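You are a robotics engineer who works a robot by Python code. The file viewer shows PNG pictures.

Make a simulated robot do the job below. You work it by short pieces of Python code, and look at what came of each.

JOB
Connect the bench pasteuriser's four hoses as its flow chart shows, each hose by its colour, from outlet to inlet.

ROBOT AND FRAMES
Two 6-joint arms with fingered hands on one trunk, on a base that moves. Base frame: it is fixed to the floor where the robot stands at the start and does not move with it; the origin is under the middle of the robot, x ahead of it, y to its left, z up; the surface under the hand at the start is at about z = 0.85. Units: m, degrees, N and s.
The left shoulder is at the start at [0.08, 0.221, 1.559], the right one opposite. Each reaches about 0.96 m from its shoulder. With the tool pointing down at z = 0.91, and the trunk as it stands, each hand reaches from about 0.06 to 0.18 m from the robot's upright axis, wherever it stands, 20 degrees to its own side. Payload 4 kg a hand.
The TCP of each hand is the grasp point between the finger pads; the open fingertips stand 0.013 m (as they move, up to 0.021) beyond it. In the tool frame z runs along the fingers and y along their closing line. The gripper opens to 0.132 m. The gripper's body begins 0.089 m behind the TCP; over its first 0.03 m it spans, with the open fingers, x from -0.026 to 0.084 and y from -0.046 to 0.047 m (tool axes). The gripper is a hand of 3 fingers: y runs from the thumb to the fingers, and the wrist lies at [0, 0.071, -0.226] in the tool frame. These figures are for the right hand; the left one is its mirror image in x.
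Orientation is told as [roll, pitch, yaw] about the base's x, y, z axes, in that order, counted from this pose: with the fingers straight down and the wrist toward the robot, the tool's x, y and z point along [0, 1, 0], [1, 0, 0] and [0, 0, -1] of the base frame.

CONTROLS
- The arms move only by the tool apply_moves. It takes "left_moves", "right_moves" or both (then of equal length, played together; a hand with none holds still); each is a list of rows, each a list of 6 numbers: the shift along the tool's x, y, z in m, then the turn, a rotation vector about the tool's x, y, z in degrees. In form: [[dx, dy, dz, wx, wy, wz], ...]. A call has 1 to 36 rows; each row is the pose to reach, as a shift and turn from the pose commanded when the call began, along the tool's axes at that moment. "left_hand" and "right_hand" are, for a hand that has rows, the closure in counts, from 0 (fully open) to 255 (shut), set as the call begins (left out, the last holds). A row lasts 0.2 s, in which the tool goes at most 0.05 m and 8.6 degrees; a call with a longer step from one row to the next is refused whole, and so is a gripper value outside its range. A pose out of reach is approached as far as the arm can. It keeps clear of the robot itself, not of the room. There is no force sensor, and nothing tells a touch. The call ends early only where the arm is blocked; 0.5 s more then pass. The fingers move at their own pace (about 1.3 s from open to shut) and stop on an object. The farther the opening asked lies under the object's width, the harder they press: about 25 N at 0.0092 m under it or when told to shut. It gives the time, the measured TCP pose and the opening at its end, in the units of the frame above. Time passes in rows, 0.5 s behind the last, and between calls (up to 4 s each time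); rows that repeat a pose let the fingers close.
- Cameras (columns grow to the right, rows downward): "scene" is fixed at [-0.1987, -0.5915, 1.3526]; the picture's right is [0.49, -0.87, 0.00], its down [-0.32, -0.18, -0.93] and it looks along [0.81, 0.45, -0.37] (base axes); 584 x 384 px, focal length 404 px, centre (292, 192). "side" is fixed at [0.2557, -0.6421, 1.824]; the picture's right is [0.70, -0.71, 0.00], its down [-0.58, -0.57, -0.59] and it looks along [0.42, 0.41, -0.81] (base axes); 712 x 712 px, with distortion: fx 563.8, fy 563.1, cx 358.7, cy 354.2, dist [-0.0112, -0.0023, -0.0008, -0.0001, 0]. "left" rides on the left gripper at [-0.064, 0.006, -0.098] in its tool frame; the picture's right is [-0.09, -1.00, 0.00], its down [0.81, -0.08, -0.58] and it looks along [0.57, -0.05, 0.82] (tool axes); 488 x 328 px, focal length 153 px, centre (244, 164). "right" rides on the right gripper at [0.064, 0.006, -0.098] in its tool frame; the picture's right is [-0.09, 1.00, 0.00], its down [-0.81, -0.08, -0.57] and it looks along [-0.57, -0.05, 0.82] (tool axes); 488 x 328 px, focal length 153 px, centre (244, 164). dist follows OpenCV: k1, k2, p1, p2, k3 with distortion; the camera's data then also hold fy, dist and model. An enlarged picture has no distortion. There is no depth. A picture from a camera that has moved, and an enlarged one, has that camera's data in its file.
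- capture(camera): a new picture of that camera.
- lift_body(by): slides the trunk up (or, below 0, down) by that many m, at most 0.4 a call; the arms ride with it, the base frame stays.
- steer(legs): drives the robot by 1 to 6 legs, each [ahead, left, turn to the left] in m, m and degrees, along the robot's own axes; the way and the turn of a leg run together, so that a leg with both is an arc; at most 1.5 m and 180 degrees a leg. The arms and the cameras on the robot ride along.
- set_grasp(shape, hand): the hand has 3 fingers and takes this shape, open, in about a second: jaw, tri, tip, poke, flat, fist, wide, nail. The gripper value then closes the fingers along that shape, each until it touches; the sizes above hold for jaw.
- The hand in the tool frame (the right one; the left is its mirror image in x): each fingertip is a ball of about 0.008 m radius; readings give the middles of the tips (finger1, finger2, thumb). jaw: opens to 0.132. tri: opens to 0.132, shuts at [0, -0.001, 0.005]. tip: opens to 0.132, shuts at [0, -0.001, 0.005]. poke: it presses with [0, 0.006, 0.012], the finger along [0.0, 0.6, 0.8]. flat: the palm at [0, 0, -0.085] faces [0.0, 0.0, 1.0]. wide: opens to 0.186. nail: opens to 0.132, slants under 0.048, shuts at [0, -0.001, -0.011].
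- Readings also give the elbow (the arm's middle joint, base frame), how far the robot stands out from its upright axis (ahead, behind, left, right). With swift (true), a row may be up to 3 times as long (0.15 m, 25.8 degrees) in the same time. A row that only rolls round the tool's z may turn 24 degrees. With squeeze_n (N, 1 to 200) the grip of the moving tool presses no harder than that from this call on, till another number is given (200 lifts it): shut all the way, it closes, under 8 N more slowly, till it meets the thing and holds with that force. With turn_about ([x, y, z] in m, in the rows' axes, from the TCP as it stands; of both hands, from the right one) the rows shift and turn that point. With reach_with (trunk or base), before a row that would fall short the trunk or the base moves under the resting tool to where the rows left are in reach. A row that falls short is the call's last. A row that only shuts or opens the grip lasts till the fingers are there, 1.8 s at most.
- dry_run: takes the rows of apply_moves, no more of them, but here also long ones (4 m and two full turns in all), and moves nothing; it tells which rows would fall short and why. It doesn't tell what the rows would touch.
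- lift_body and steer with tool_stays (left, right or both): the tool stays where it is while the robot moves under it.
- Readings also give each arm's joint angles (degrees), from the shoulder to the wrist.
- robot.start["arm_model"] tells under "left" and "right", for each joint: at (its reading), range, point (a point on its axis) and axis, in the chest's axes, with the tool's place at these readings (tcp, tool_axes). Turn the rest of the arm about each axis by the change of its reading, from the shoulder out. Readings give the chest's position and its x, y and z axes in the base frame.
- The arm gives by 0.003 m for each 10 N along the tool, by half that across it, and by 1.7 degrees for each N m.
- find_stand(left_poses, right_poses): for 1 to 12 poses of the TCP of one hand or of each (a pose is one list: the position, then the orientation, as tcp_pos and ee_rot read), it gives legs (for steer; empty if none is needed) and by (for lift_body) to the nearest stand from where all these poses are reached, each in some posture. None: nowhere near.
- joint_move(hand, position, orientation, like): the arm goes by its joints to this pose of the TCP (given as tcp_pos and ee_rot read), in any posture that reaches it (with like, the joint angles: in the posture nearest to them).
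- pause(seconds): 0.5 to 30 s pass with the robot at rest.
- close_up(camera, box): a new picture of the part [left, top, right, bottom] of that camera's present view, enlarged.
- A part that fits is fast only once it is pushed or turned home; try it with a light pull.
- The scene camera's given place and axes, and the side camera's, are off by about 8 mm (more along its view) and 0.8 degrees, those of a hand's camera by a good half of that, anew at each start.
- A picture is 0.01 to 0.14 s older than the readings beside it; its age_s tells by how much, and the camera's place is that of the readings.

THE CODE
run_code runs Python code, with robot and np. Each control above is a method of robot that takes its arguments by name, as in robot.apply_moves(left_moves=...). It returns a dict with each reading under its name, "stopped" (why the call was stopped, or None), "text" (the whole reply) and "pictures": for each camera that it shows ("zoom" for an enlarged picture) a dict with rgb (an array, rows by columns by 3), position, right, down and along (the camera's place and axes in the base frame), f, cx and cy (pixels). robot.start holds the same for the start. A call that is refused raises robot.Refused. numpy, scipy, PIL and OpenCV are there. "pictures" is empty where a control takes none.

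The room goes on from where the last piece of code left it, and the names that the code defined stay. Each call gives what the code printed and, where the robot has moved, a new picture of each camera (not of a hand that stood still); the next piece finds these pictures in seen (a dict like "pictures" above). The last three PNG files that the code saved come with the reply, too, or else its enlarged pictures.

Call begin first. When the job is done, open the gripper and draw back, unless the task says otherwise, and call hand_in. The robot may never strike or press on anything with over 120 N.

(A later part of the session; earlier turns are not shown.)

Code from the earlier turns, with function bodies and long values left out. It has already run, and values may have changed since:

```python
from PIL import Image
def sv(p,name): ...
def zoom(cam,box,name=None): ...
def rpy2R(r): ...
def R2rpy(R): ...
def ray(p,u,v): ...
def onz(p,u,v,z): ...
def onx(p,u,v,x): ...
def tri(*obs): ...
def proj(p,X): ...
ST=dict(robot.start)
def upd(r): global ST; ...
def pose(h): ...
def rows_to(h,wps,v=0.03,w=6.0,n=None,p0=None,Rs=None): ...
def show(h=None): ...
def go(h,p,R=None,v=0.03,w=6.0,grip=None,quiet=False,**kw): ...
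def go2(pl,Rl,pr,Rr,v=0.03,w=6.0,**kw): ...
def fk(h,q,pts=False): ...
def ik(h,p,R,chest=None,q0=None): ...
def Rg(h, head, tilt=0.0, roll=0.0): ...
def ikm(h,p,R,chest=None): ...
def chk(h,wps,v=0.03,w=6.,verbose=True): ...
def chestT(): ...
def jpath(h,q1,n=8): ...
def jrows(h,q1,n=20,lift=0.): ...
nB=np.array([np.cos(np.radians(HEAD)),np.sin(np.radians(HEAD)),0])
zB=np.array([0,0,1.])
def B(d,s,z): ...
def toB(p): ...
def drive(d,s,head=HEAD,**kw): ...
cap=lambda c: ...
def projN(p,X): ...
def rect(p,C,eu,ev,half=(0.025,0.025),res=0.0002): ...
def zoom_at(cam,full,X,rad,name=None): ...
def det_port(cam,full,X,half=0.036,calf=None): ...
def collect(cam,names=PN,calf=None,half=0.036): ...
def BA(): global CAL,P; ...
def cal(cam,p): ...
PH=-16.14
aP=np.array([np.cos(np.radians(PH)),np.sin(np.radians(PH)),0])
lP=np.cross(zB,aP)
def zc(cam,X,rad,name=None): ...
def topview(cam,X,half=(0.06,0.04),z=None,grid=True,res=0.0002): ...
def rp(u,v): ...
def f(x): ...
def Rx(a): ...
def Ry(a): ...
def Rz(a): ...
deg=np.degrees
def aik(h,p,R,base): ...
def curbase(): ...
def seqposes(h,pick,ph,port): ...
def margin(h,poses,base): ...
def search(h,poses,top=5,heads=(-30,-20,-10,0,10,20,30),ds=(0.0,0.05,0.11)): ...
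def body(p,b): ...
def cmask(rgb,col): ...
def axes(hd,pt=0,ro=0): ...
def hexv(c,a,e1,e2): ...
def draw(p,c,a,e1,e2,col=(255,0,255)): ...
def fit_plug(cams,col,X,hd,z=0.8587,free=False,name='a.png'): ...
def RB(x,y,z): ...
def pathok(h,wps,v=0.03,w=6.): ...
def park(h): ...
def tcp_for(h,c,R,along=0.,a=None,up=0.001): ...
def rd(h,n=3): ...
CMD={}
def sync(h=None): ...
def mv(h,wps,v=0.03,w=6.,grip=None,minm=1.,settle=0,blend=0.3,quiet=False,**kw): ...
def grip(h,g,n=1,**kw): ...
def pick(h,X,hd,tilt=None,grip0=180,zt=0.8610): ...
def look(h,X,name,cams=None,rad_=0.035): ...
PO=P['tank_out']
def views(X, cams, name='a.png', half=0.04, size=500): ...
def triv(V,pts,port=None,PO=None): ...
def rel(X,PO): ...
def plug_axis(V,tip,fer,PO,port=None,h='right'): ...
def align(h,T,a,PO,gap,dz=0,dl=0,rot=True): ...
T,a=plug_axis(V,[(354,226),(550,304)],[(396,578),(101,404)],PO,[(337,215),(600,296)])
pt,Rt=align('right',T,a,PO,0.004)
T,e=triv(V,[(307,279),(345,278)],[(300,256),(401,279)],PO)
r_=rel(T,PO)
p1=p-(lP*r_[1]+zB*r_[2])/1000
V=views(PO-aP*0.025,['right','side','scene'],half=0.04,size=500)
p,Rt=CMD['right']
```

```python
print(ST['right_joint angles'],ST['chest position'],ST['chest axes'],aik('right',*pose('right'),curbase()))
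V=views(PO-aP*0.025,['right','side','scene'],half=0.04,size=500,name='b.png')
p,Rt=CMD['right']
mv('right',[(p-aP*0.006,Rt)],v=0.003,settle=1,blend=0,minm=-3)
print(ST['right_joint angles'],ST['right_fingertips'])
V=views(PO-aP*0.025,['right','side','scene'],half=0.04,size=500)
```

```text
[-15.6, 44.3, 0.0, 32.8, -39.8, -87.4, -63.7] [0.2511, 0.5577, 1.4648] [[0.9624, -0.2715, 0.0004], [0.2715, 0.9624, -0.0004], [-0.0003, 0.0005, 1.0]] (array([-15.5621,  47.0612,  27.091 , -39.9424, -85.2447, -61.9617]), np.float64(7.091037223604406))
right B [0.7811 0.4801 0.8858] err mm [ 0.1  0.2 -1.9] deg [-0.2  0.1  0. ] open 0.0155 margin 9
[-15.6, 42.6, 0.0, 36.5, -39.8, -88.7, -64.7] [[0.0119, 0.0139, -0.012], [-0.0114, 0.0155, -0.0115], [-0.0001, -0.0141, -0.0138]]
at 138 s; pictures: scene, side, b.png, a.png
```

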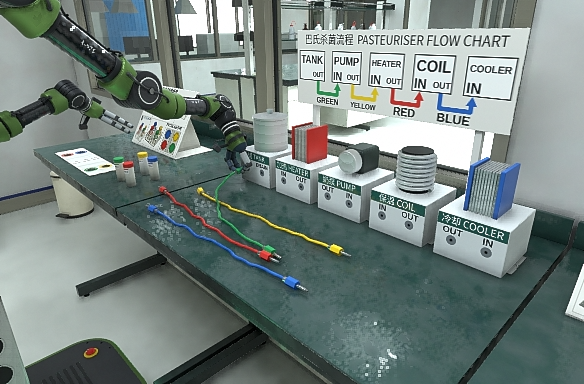

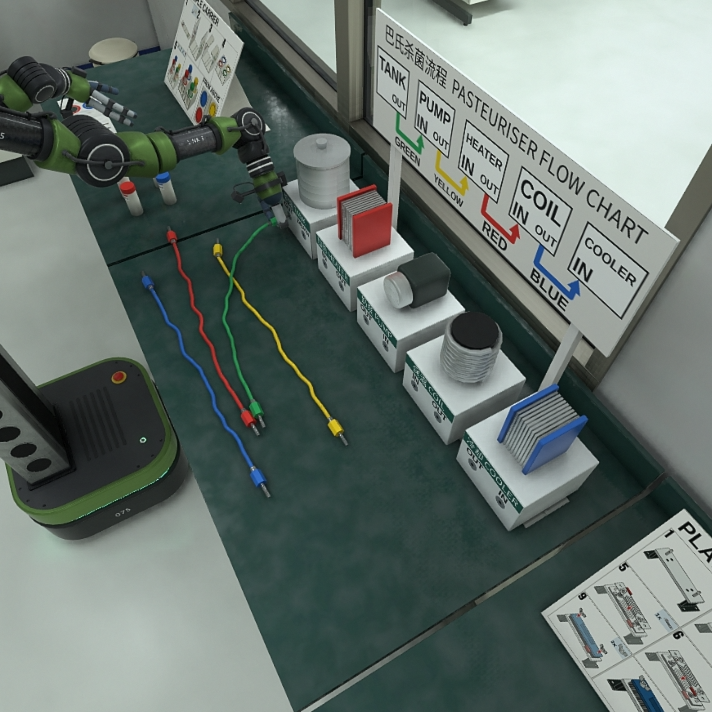

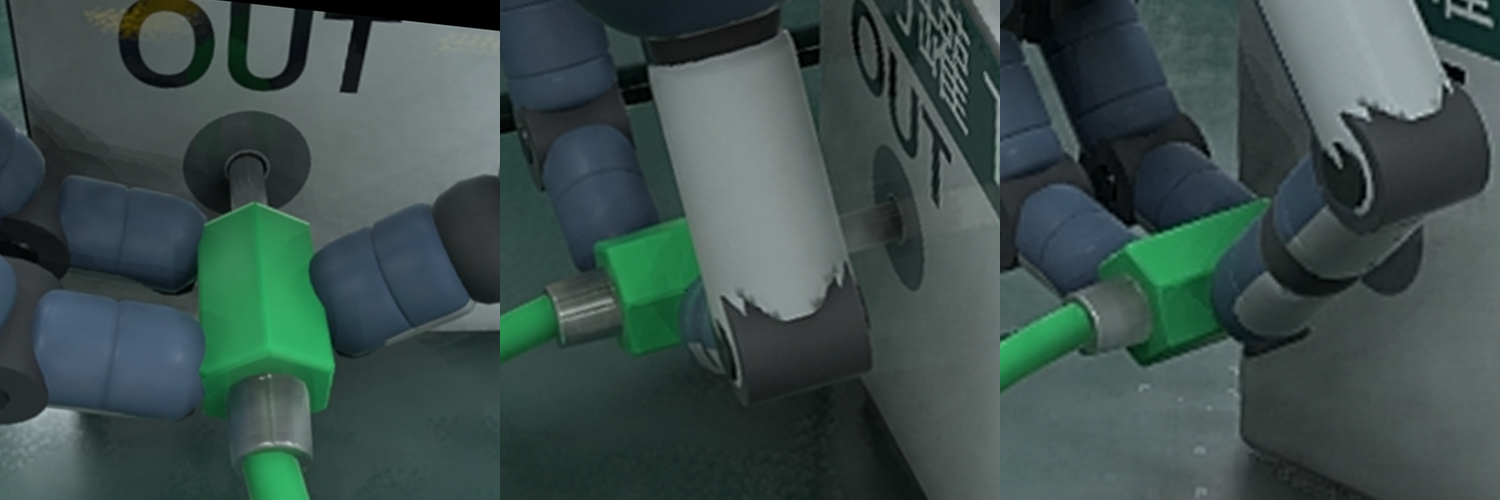

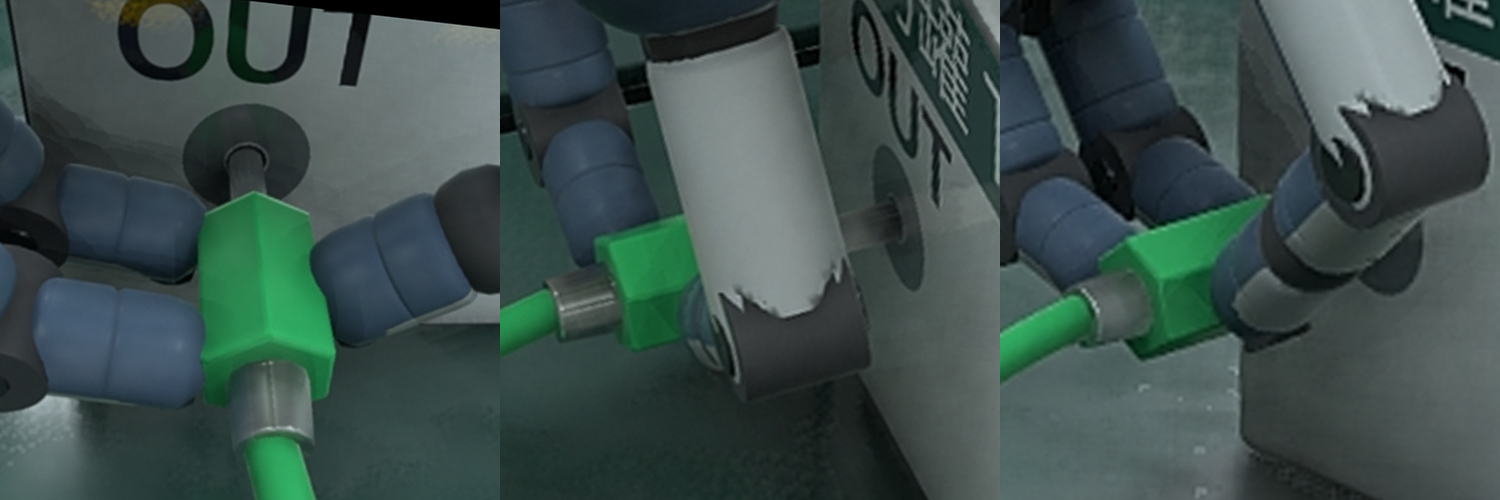

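```python
F,e=triv(V,[(273,446),(57,307),(92,315)],[(246,160),(396,219),None],PO);r_=rel(F,PO);print(r_,e*1000,'pitch',deg(-r_[2]/-r_[0]),'yaw',deg(r_[1]/r_[0]))
V0=V
p,Rt=CMD['right']
mv('right',[(p-aP*0.004,Rt)],v=0.002,settle=1,blend=0,minm=-3)
print(ST['chest position'],ST['right_fingertips'])
V=views(PO-aP*0.025,['right','side','scene'],half=0.04,size=500)
```

```text
[-56.7759   0.7093  -4.3497] [0.5743 0.9981 1.0476] pitch 4.389572888289851 yaw -0.7157925960892892
right B [0.7785 0.4805 0.8866] err mm [ 1.5  0.6 -1.1] deg [-0.2  0.1  0. ] open 0.0153 margin 13
[0.2562, 0.5568, 1.465] [[0.0119, 0.0139, -0.012], [-0.0121, 0.0148, -0.0113], [-0.0001, -0.0141, -0.0138]]
at 139 s; pictures: scene, right, side, a.png
```

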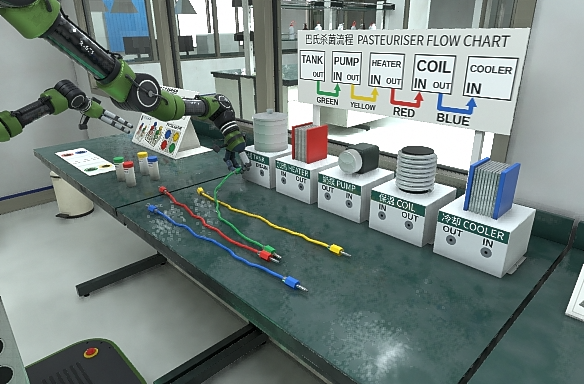

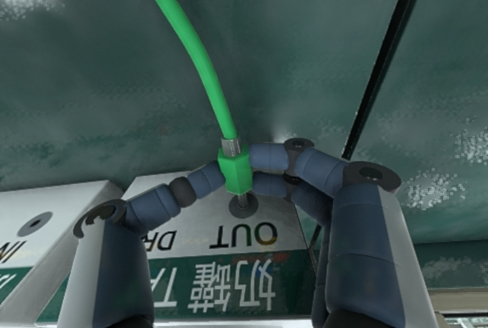

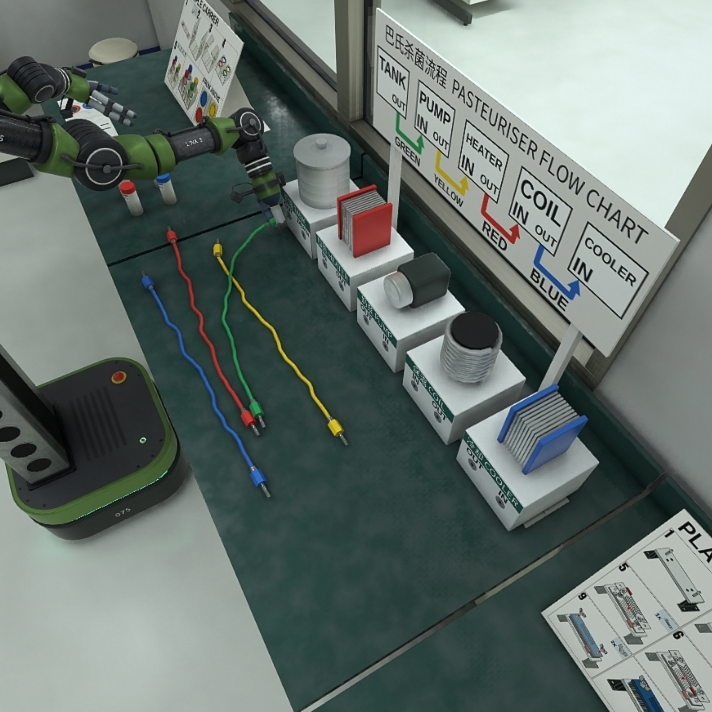

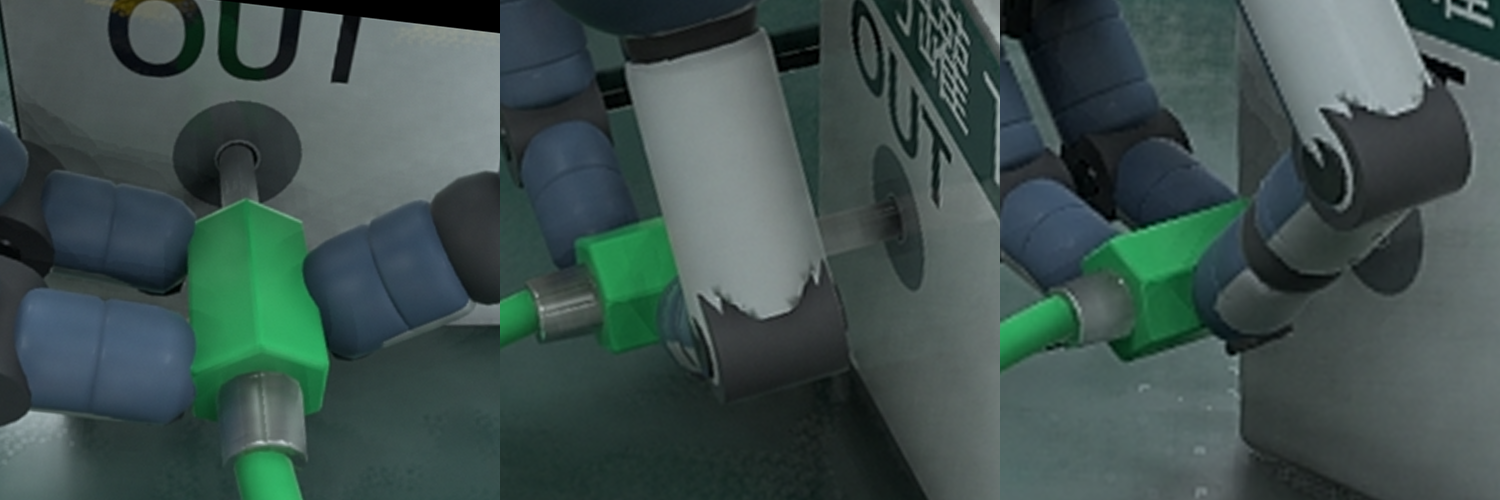

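```python
p,Rt=CMD['right']
mv('right',[(p-aP*0.016,Rt)],v=0.005,settle=0,blend=0,minm=-3)
p,Rl=pose('left');mv('left',[(p+nB*0.03+zB*0.04,Rl)])
r=upd(robot.lift_body(by=-0.06,tool_stays='right'));sync();print(ST['chest position'],toB(pose('left')[0]),ST['right_joint angles'])
V=views(PO-aP*0.038,['right','side'],half=0.05,size=700)
```

```text
right B [0.7617 0.4811 0.8862] err mm [ 0.7  1.2 -1.5] deg [-0.2  0.1  0.1] open 0.0153 margin 17
left B [0.5966 0.9485 1.0635] err mm [0.1 0.2 0.5] deg [-0.   0.1 -0.2] open 0.1321 margin 16
[0.2551, 0.5572, 1.4066] [0.5969 0.9475 1.0038] [-16.2, 35.3, 0.0, 59.5, -40.6, -101.0, -74.4]
at 143 s; pictures: scene, right, left, side, a.png
```

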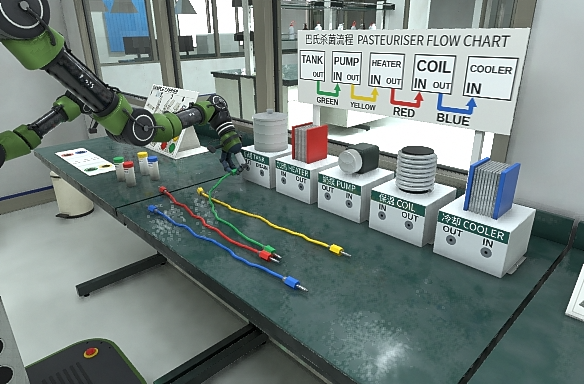

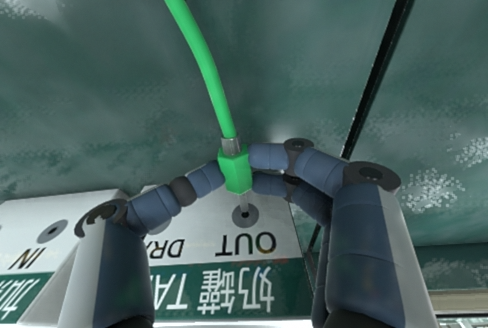

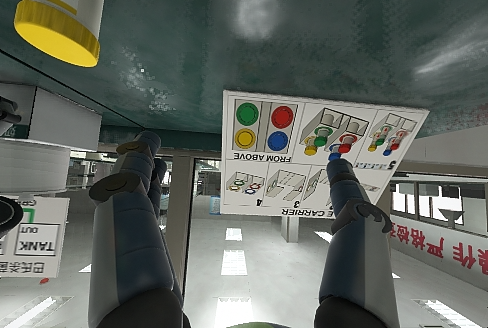

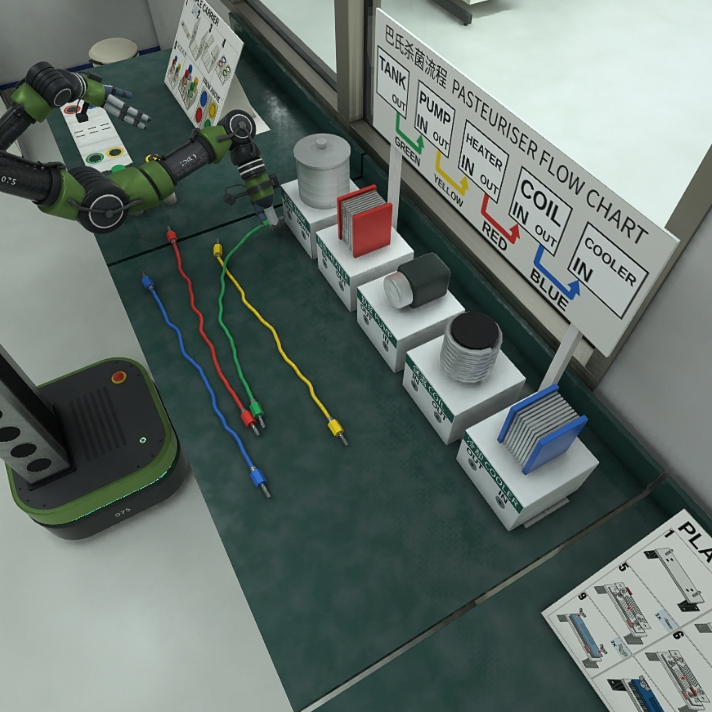

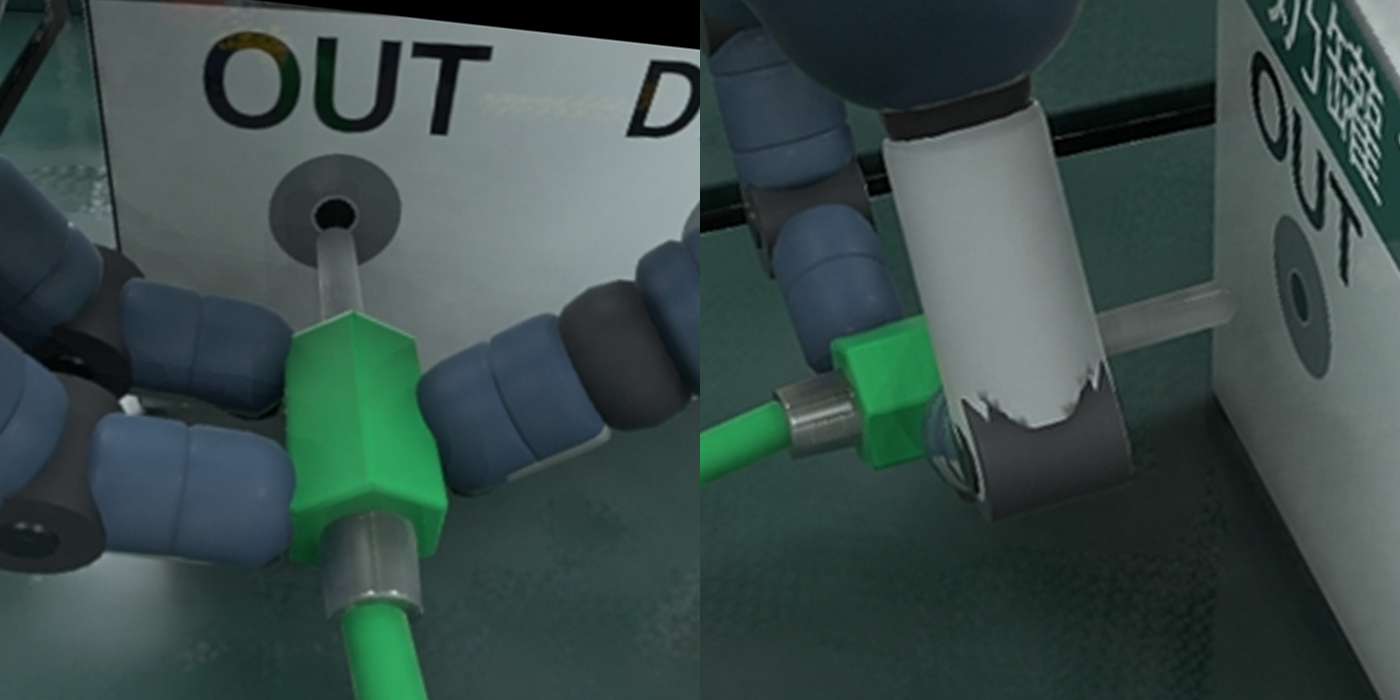

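```python
T,a=plug_axis(V,[(336,243),(528,301)],[(375,617),(85,425)],PO,[(335,215),(600,296)])
pt,Rt=align('right',T,a,PO,0.004);print(R2rpy(Rt))
mv('right',[(pt,Rt)],v=0.004,w=3,settle=1,blend=0)
V=views(PO-aP*0.035,['right','side'],half=0.045,size=750)
```

```text
tip [-10.8   0.8   1. ] res [0.2 0.2] [0.1 0.1] len 66.7 yaw -0.5 pitch 4.6 tool [-0.0427  0.0007 -0.0096] [ 0.0239 -0.0015 -0.0115]
[-1.6747  0.4698 72.0168]
right B [0.7671 0.4804 0.8901] err mm [0.6 0.6 0.3] deg [ 0.3 -0.  -0. ] open 0.0143 margin 15
at 144 s; pictures: scene, right, side, a.png
```

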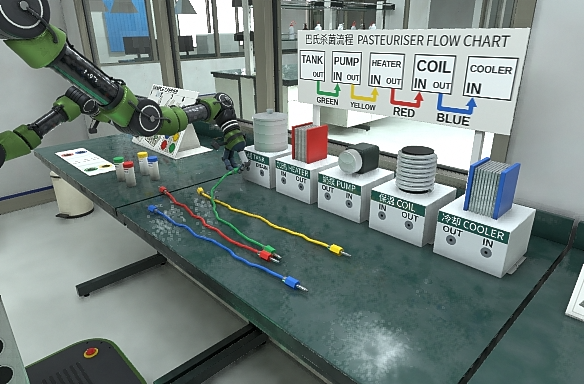

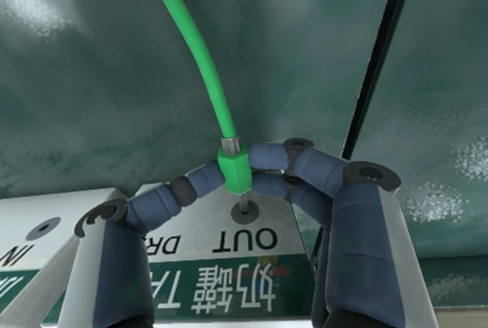

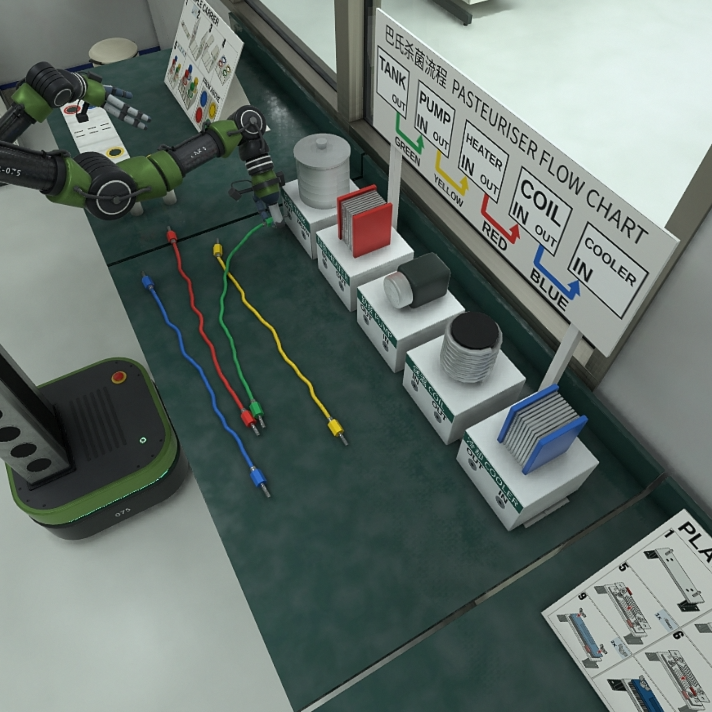

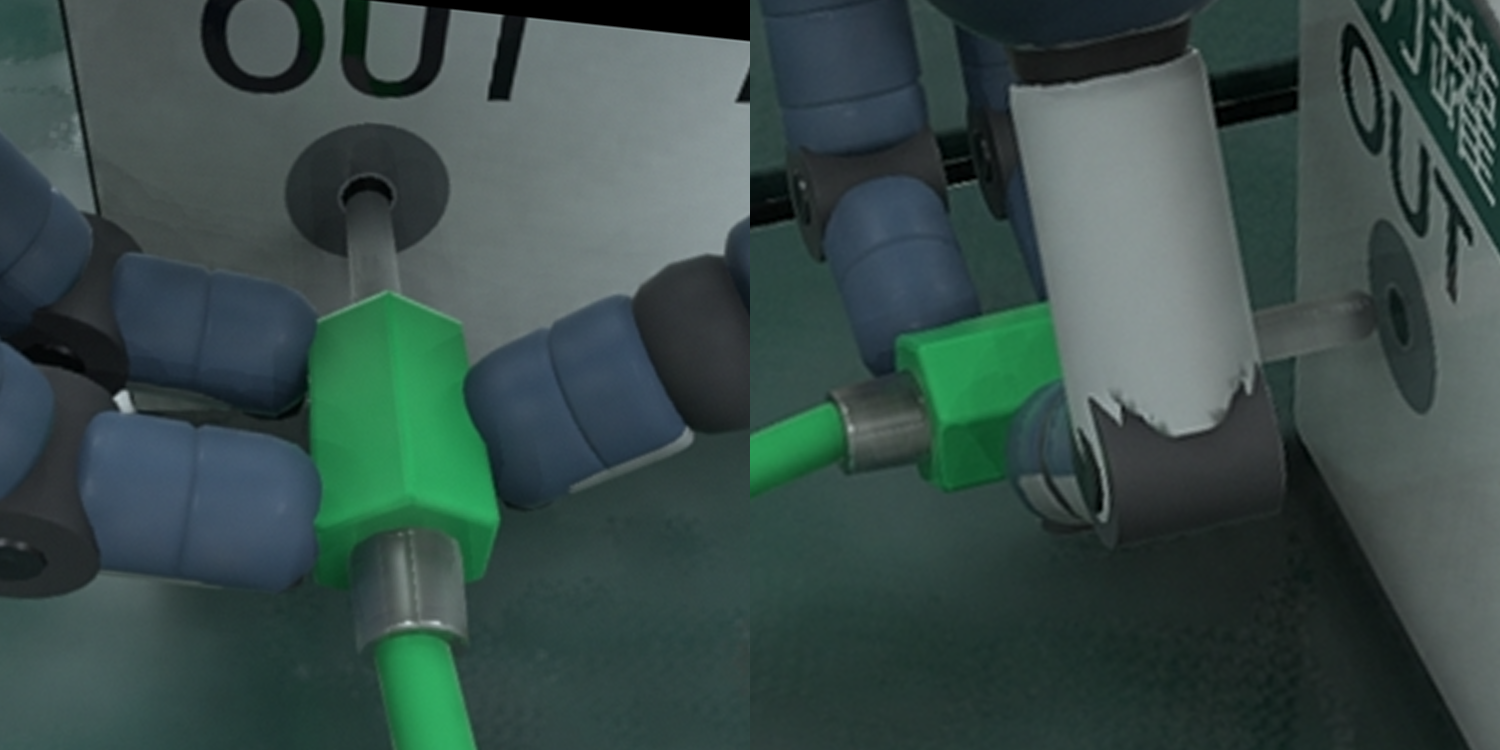

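```python
T,a=plug_axis(V,[(370,210),(618,314)],[(413,646),(88,433)],PO,[(368,195),(649,315)])
pt,Rt=align('right',T,a,PO,0.003)
mv('right',[(pt,Rt),(pt+aP*0.009,Rt)],v=0.003,w=3,settle=0,blend=0)
for k in (0.013,0.017,0.021):
    mv('right',[(pt+aP*k,Rt)],v=0.002,settle=0,blend=0)
    lag=(CMD['right'][0]-pose('right')[0])@aP;print(toB(np.array(ST['chest position'])))
    if lag>0.004: break
V=views(PO-aP*0.025,['right','side','scene'],half=0.04,size=500)
```

```text
tip [-4.1  0.2  0.8] res [0.3 0.3] [0.3 0.3] len 66.7 yaw -0.1 pitch 0.0 tool [-0.0421  0.0002 -0.0101] [ 0.0245 -0.0018 -0.012 ]
right B [0.7766 0.4786 0.8886] err mm [-0.1 -0.9 -0.5] deg [ 0.3  0.  -0.1] open 0.0144 margin 15
right B [0.7796 0.4786 0.8886] err mm [-1.  -0.9 -0.5] deg [ 0.3  0.  -0.1] open 0.0144 margin 17
[0.0917 0.6061 1.4066]
right B [0.7838 0.4791 0.8887] err mm [-0.8 -0.4 -0.4] deg [ 0.3 -0.1 -0.1] open 0.0144 margin 18
[0.0912 0.606  1.4066]
right B [0.7884 0.4788 0.8889] err mm [-0.3 -0.6 -0.2] deg [ 0.3  0.  -0.1] open 0.0144 margin 17
[0.0911 0.605  1.4068]
at 148 s; pictures: scene, right, side, a.png
```

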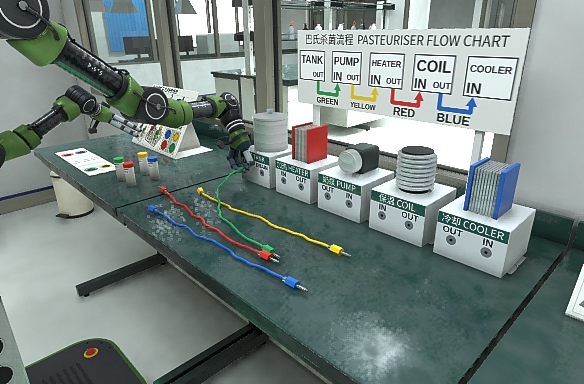

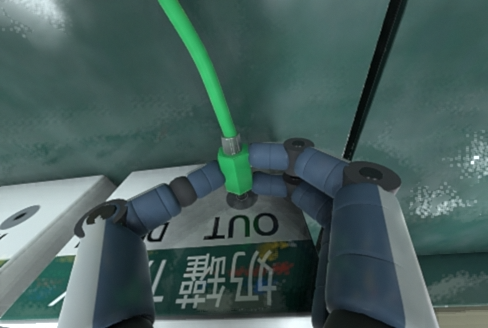

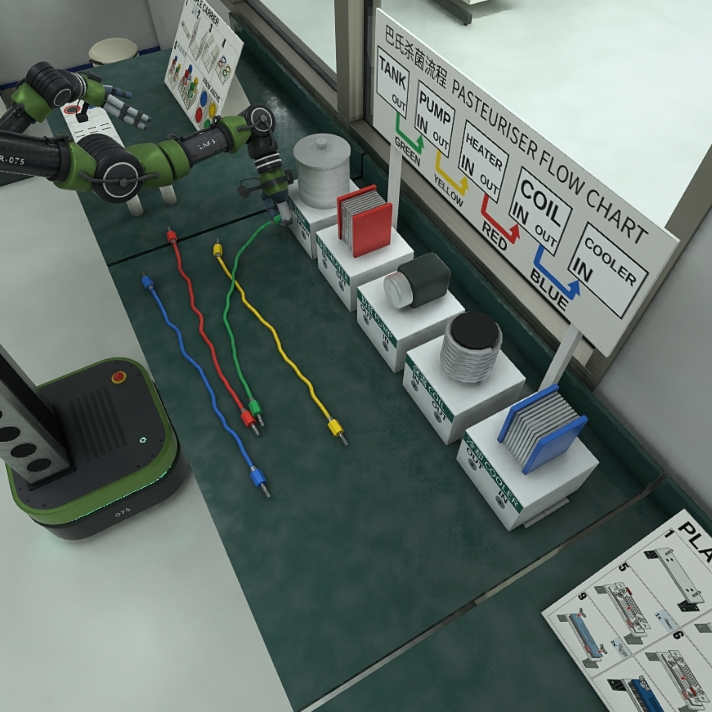

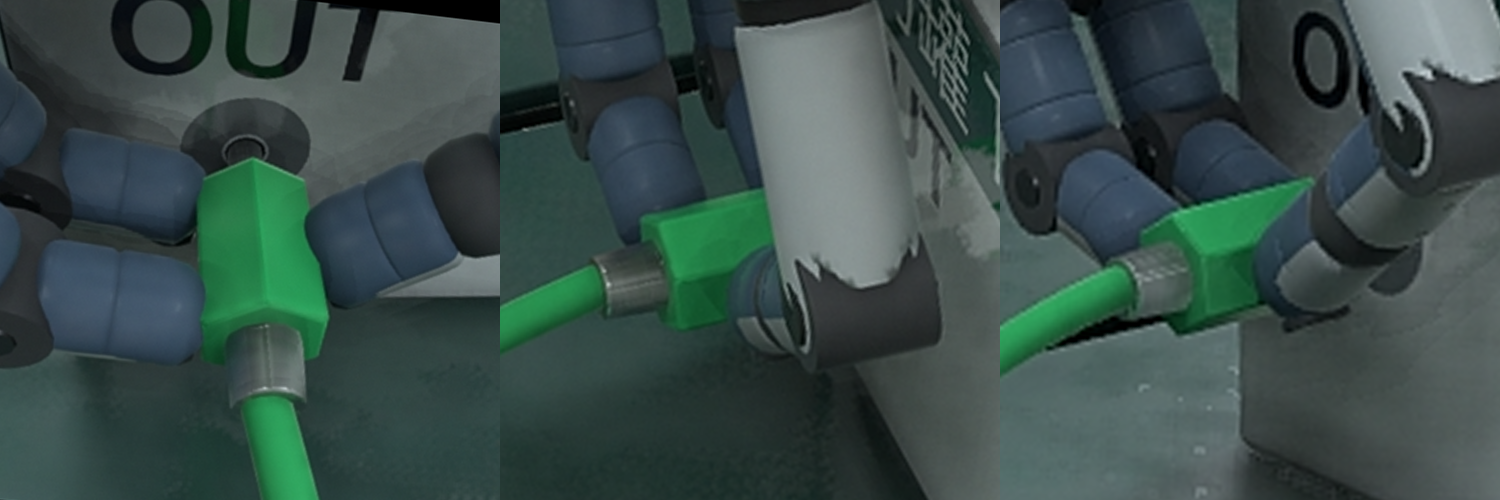

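```python
p,Rt=CMD['right']
mv('right',[(p+aP*0.002,Rt)],v=0.002,blend=0)
grip('right',200,2)
V=views(PO-aP*0.025,['right','side'],half=0.04,size=500,name='b.png')
Rb=Rg('right',PH,8)
pb=PO-aP*0.060-Rb@np.array([0,0,-0.0115])
mv('right',[(pb,Rb)],v=0.008,w=3,settle=1)
V=views(PO-aP*0.035,['right','side','scene'],half=0.045,size=500)
```

```text
right B [0.7889 0.4789 0.8888] err mm [-1.8 -0.6 -0.3] deg [ 0.3  0.  -0.1] open 0.0146 margin 15
grip 200 0.0297 [[0.012, 0.022, -0.01], [-0.0121, 0.0231, -0.011], [0.0002, -0.023, -0.0112]]
right B [0.7559 0.4798 0.8887] err mm [ 1.4  0.6 -0.6] deg [ 0.2 -0.1 -0.2] open 0.0291 margin 16
at 152 s; pictures: scene, right, side, b.png, a.png
```

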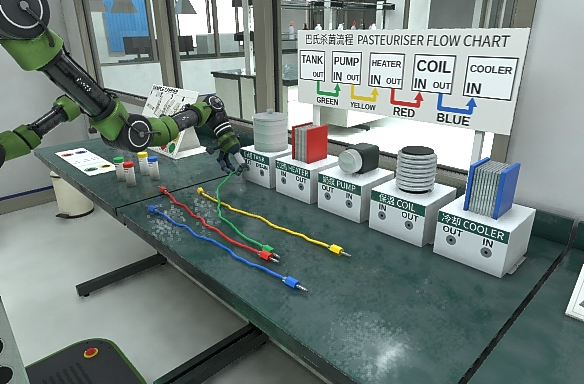

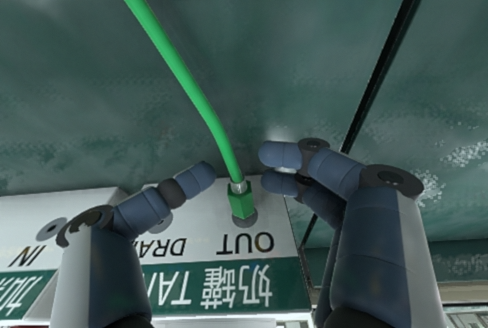

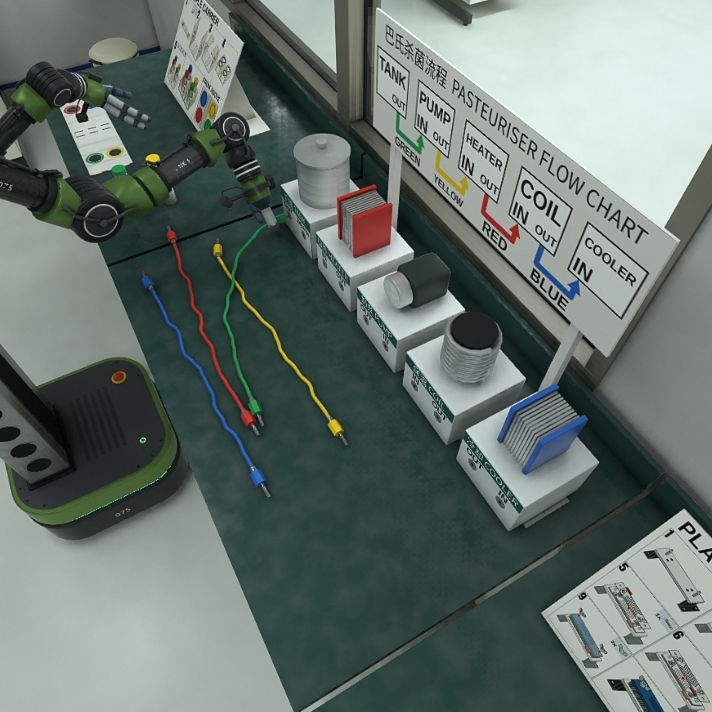

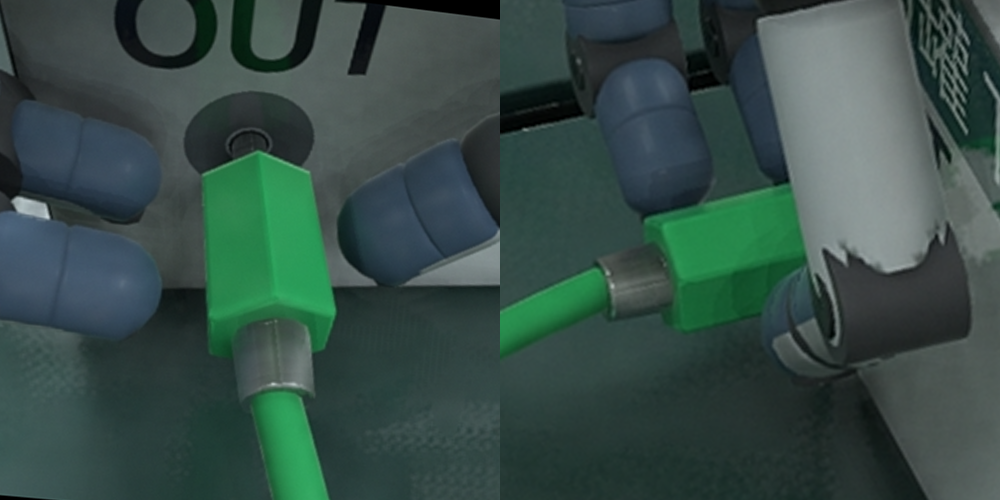

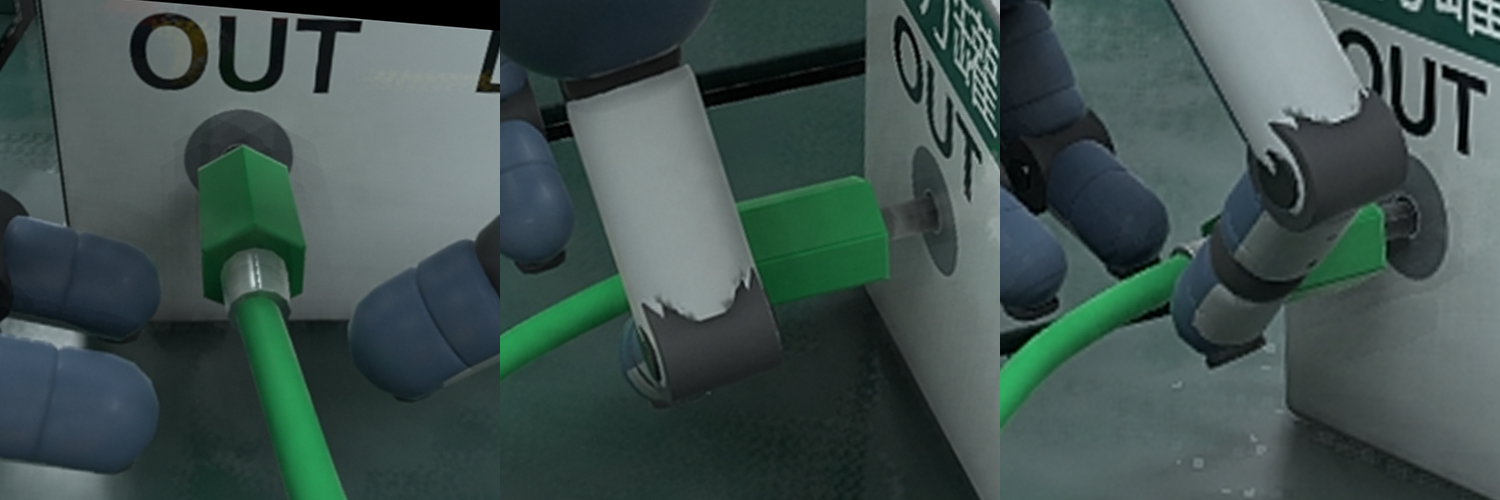

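```python
pb2=pb-aP*0.002-zB*0.002
mv('right',[(pb2,Rb)],v=0.004,settle=0,blend=0)
grip('right',232,1,squeeze_n=8)
ims=[]
for k in (0.005,0.009,0.013):
    mv('right',[(pb2+aP*k,Rb)],v=0.002,settle=0,blend=0)
    lag=(CMD['right'][0]-pose('right')[0])@aP;print(toB(np.array(ST['chest position'])),ST['right_fingertips'])
    V=views(PO-aP*0.028,['right','side','scene'],half=0.04,size=400,name=None);ims.append(np.hstack([v['rgb'] for v in V]))
    if lag>0.004: break
Image.fromarray(np.vstack(ims)).save('a.png')
```

```text
right B [0.753  0.4797 0.8863] err mm [ 0.5  0.6 -1. ] deg [ 0.2 -0.1 -0.2] open 0.0291 margin 16
grip 232 0.0118 [[0.0126, 0.013, -0.0114], [-0.0118, 0.0128, -0.0114], [0.0, -0.0141, -0.0124]]
right B [0.7581 0.4787 0.8868] err mm [ 0.5 -0.4 -0.5] deg [ 0.1 -0.1 -0.2] open 0.0114 margin 16
[0.0918 0.6054 1.4067] [[0.0126, 0.013, -0.0114], [-0.0122, 0.0136, -0.0111], [0.0, -0.0154, -0.0119]]
right B [0.7616 0.4795 0.8887] err mm [0.1 0.4 1.4] deg [ 0.1 -0.  -0.2] open 0.0114 margin 16
[0.0918 0.6056 1.4067] [[0.0126, 0.013, -0.0114], [-0.0119, 0.0155, -0.0096], [0.0, -0.0154, -0.0119]]
right B [0.7648 0.4789 0.8881] err mm [-0.7 -0.3  0.8] deg [ 0.1 -0.1 -0.2] open 0.0128 margin 17
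[0.0918 0.6056 1.4067] [[0.0126, 0.013, -0.0114], [-0.0121, 0.0135, -0.0095], [0.0, -0.0154, -0.0119]]
at 156 s; pictures: scene, right, side, a.png
```

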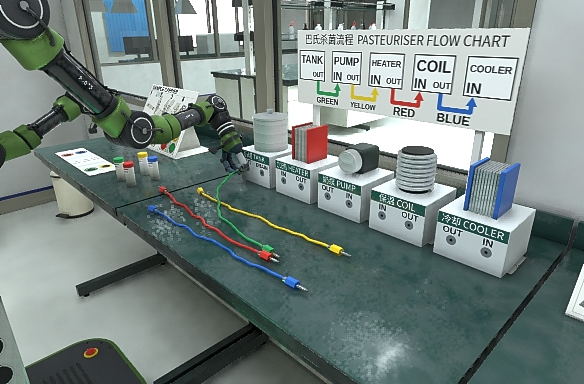

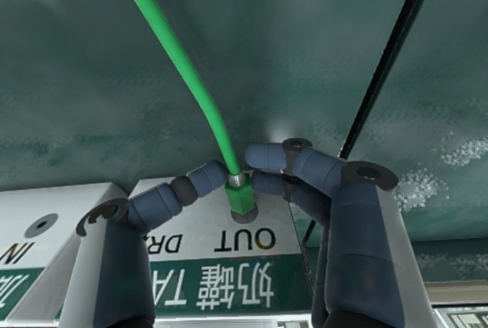

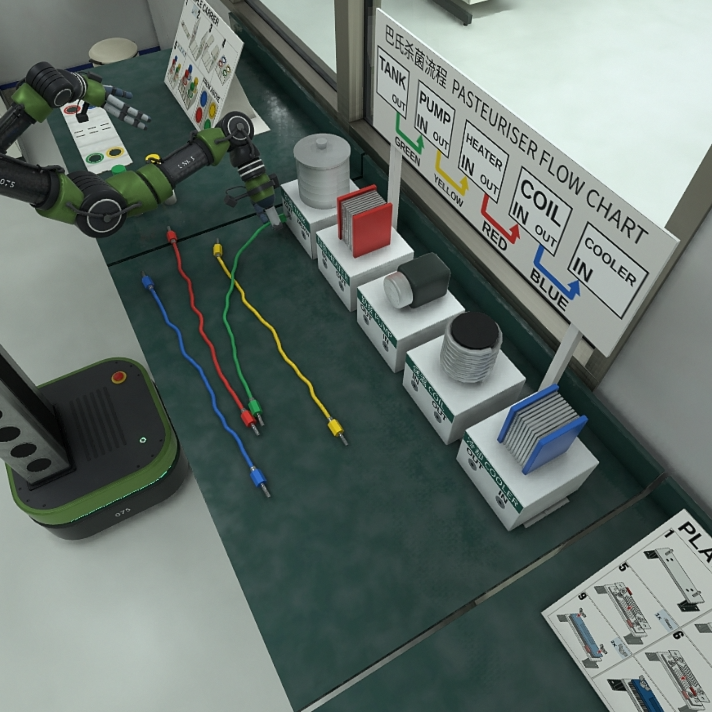

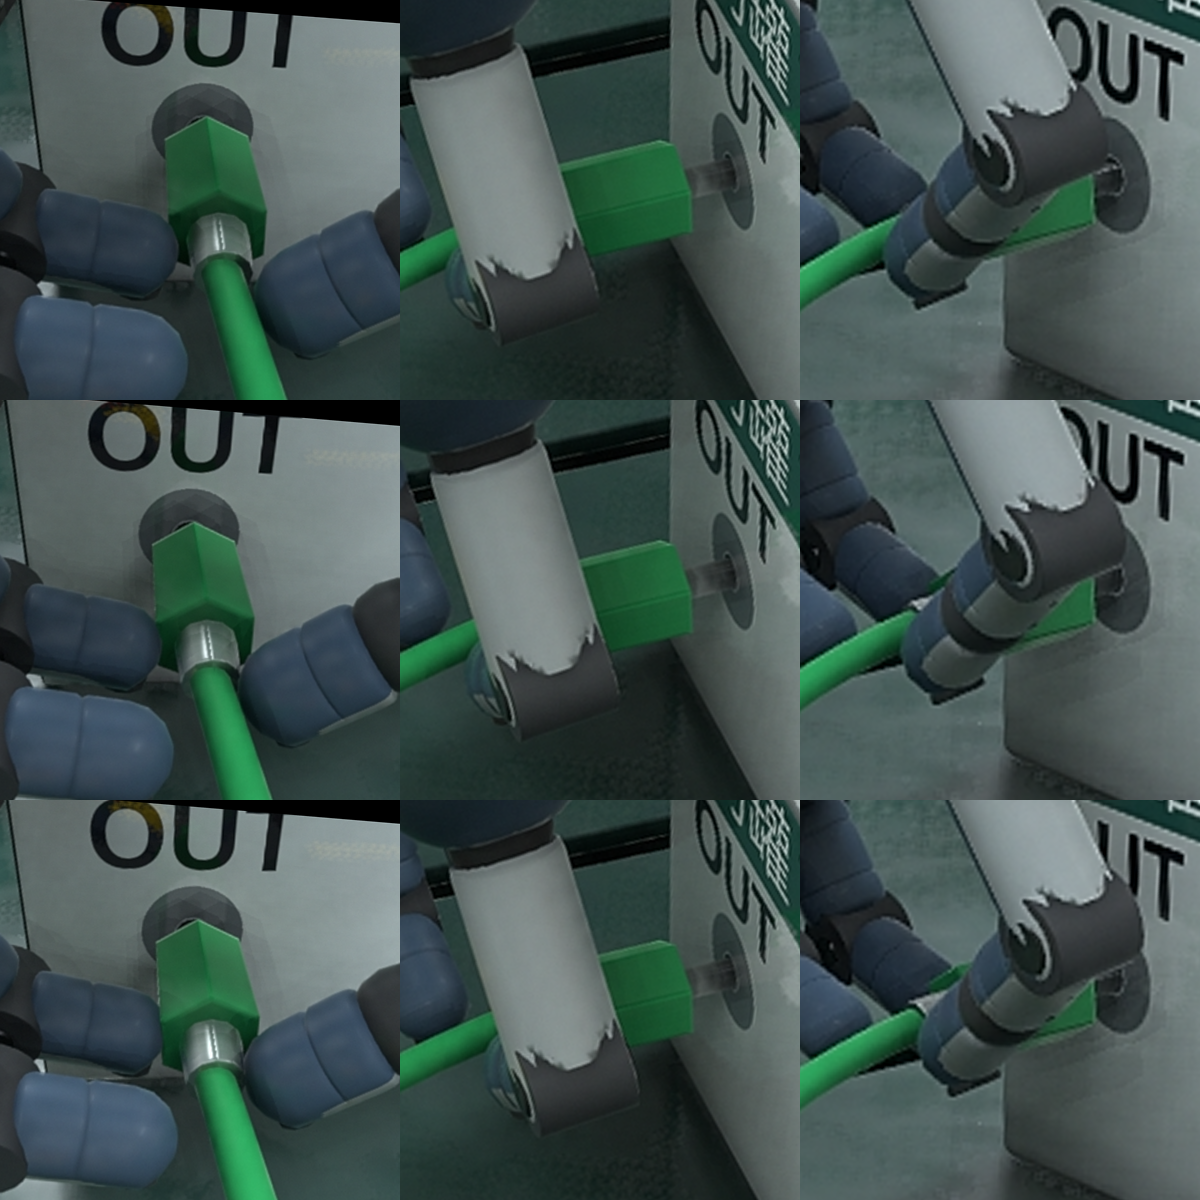

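```python
grip('right',203,1)
Rb=Rg('right',PH,14)
pb=PO-aP*0.0265-Rb@np.array([0,0,-0.012])
mv('right',[(pb,Rb)],v=0.005,w=3,settle=1)
p,Rt=pose('right');print('thumb rel',rel(p+Rt@np.array([0,0,-0.012]),PO))
grip('right',255,2,squeeze_n=12)
def strip(PO,h='right',cams=('side','scene'),size=400): return np.hstack([v['rgb'] for v in views(PO-aP*0.028,[h]+list(cams),half=0.04,size=size,name=None)])
ims=[strip(PO)]
p,Rt=CMD['right']
mv('right',[(p-aP*0.003,Rt)],v=0.0015,settle=1,blend=0);print(toB(np.array(ST['chest position'])))
ims.append(strip(PO))
Image.fromarray(np.vstack(ims)).save('a.png')
```

```text
grip 203 0.0288 [[0.0119, 0.0208, -0.0115], [-0.0126, 0.0216, -0.0111], [-0.0006, -0.0224, -0.0118]]
right B [0.7891 0.4792 0.8887] err mm [-0.3  0.1 -0.3] deg [-0.  -0.1 -0.2] open 0.0287 margin 18
thumb rel [-26.8005   0.0944  -0.3358]
grip 255 0.0143 [[0.0112, 0.0141, -0.0106], [-0.0119, 0.015, -0.012], [0.0002, -0.0155, -0.0129]]
right B [0.7885 0.4782 0.8886] err mm [ 2.3 -0.9 -0.3] deg [-0.  -0.2 -0.1] open 0.0143 margin 21
[0.0925 0.6054 1.4073]
at 161 s; pictures: scene, right, side, a.png
```

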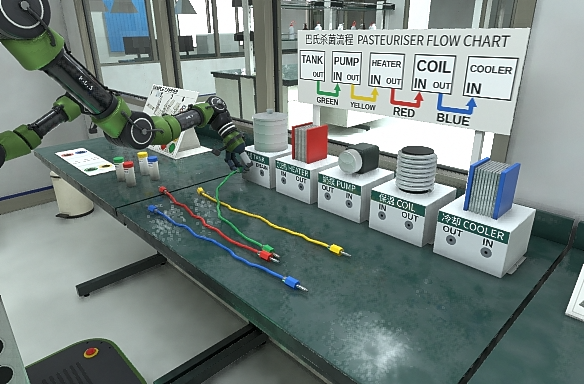

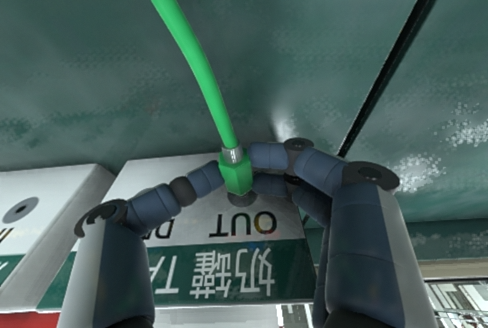

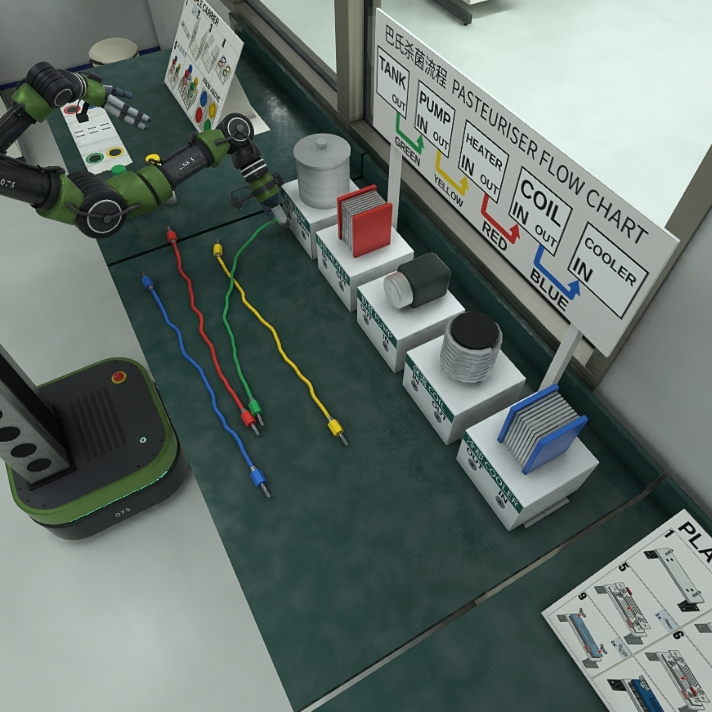

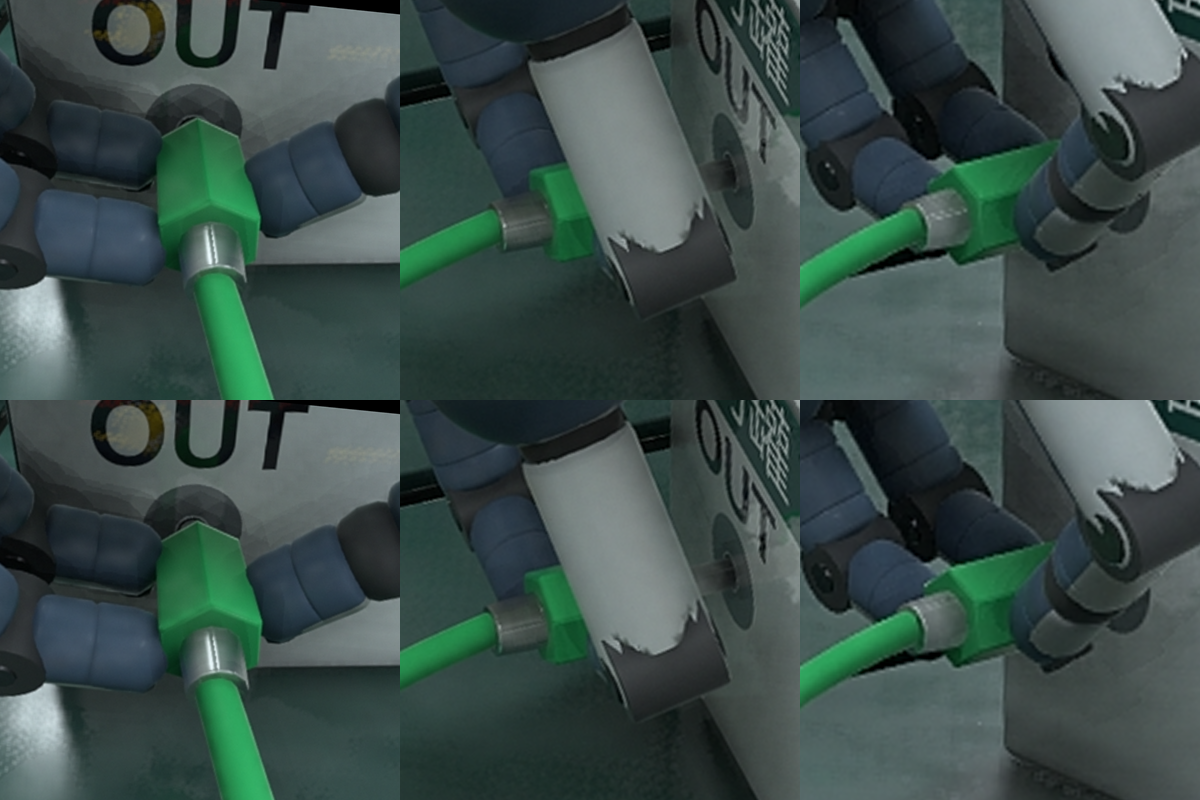

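```python
def rear_pos(PO,col,cam='side'):
    # axial place (mm) of the hex's rear end: colour width profile in a plane through the port axis
    p=zc(cam,PO-aP*0.03,0.04);v=PO-p['position'];w=np.cross(aP,v);w/=np.linalg.norm(w)
    im=rect(p,PO-aP*0.04,aP,w,(0.04,0.018),0.0001);m=cmask(im,col);wd=m.sum(0)*0.1
    i=np.where(wd>11.5)[0]
    return (round(i[0]*0.1-80,1) if len(i) else None),im
print('now',rear_pos(PO,'green')[0])
p,Rt=CMD['right'];grip('right',255,1,squeeze_n=20)
ims=[]
for k in (0.003,0.005,0.007,0.009):
    mv('right',[(p+aP*k,Rt)],v=0.002,settle=0,blend=0)
    lag=(CMD['right'][0]-pose('right')[0])@aP;x,im=rear_pos(PO,'green');ims.append(im);print(k,'rear',x,toB(np.array(ST['chest position'])),ST['right_fingertips'])
    if lag>0.005: break
Image.fromarray(np.vstack(ims)).save('b.png');Image.fromarray(strip(PO,size=500)).save('a.png')
```

```text
now -39.8
grip 255 0.0137 [[0.0112, 0.0141, -0.0106], [-0.0119, 0.0149, -0.0126], [0.0005, -0.0151, -0.0129]]
right B [0.7886 0.4781 0.8888] err mm [-0.7 -1.  -0.1] deg [-0.  -0.1 -0.1] open 0.0137 margin 22
0.003 rear -40.2 [0.0915 0.6056 1.4051] [[0.0112, 0.0141, -0.0106], [-0.0119, 0.0149, -0.0126], [0.0005, -0.0151, -0.0129]]
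right B [0.7896 0.4777 0.8881] err mm [-1.7 -1.4 -0.8] deg [-0.  -0.1 -0.1] open 0.0137 margin 22
0.005 rear -39.2 [0.0911 0.6055 1.4052] [[0.0112, 0.0141, -0.0106], [-0.0119, 0.0149, -0.0126], [0.0005, -0.0151, -0.0129]]
right B [0.7898 0.4776 0.8864] err mm [-3.5 -1.5 -2.5] deg [-0.1 -0.1 -0.1] open 0.0137 margin 22
0.007 rear -38.6 [0.0911 0.6065 1.4056] [[0.0112, 0.0141, -0.0106], [-0.0119, 0.0149, -0.0126], [0.0005, -0.0151, -0.0129]]
right B [0.7895 0.4779 0.8884] err mm [-5.8 -1.2 -0.5] deg [-0.1 -0.1 -0.1] open 0.0137 margin 22
0.009 rear -38.1 [0.0911 0.6065 1.4055] [[0.0112, 0.0141, -0.0106], [-0.0119, 0.0149, -0.0126], [0.0005, -0.0151, -0.0129]]
at 164 s; pictures: scene, side, b.png, a.png
```

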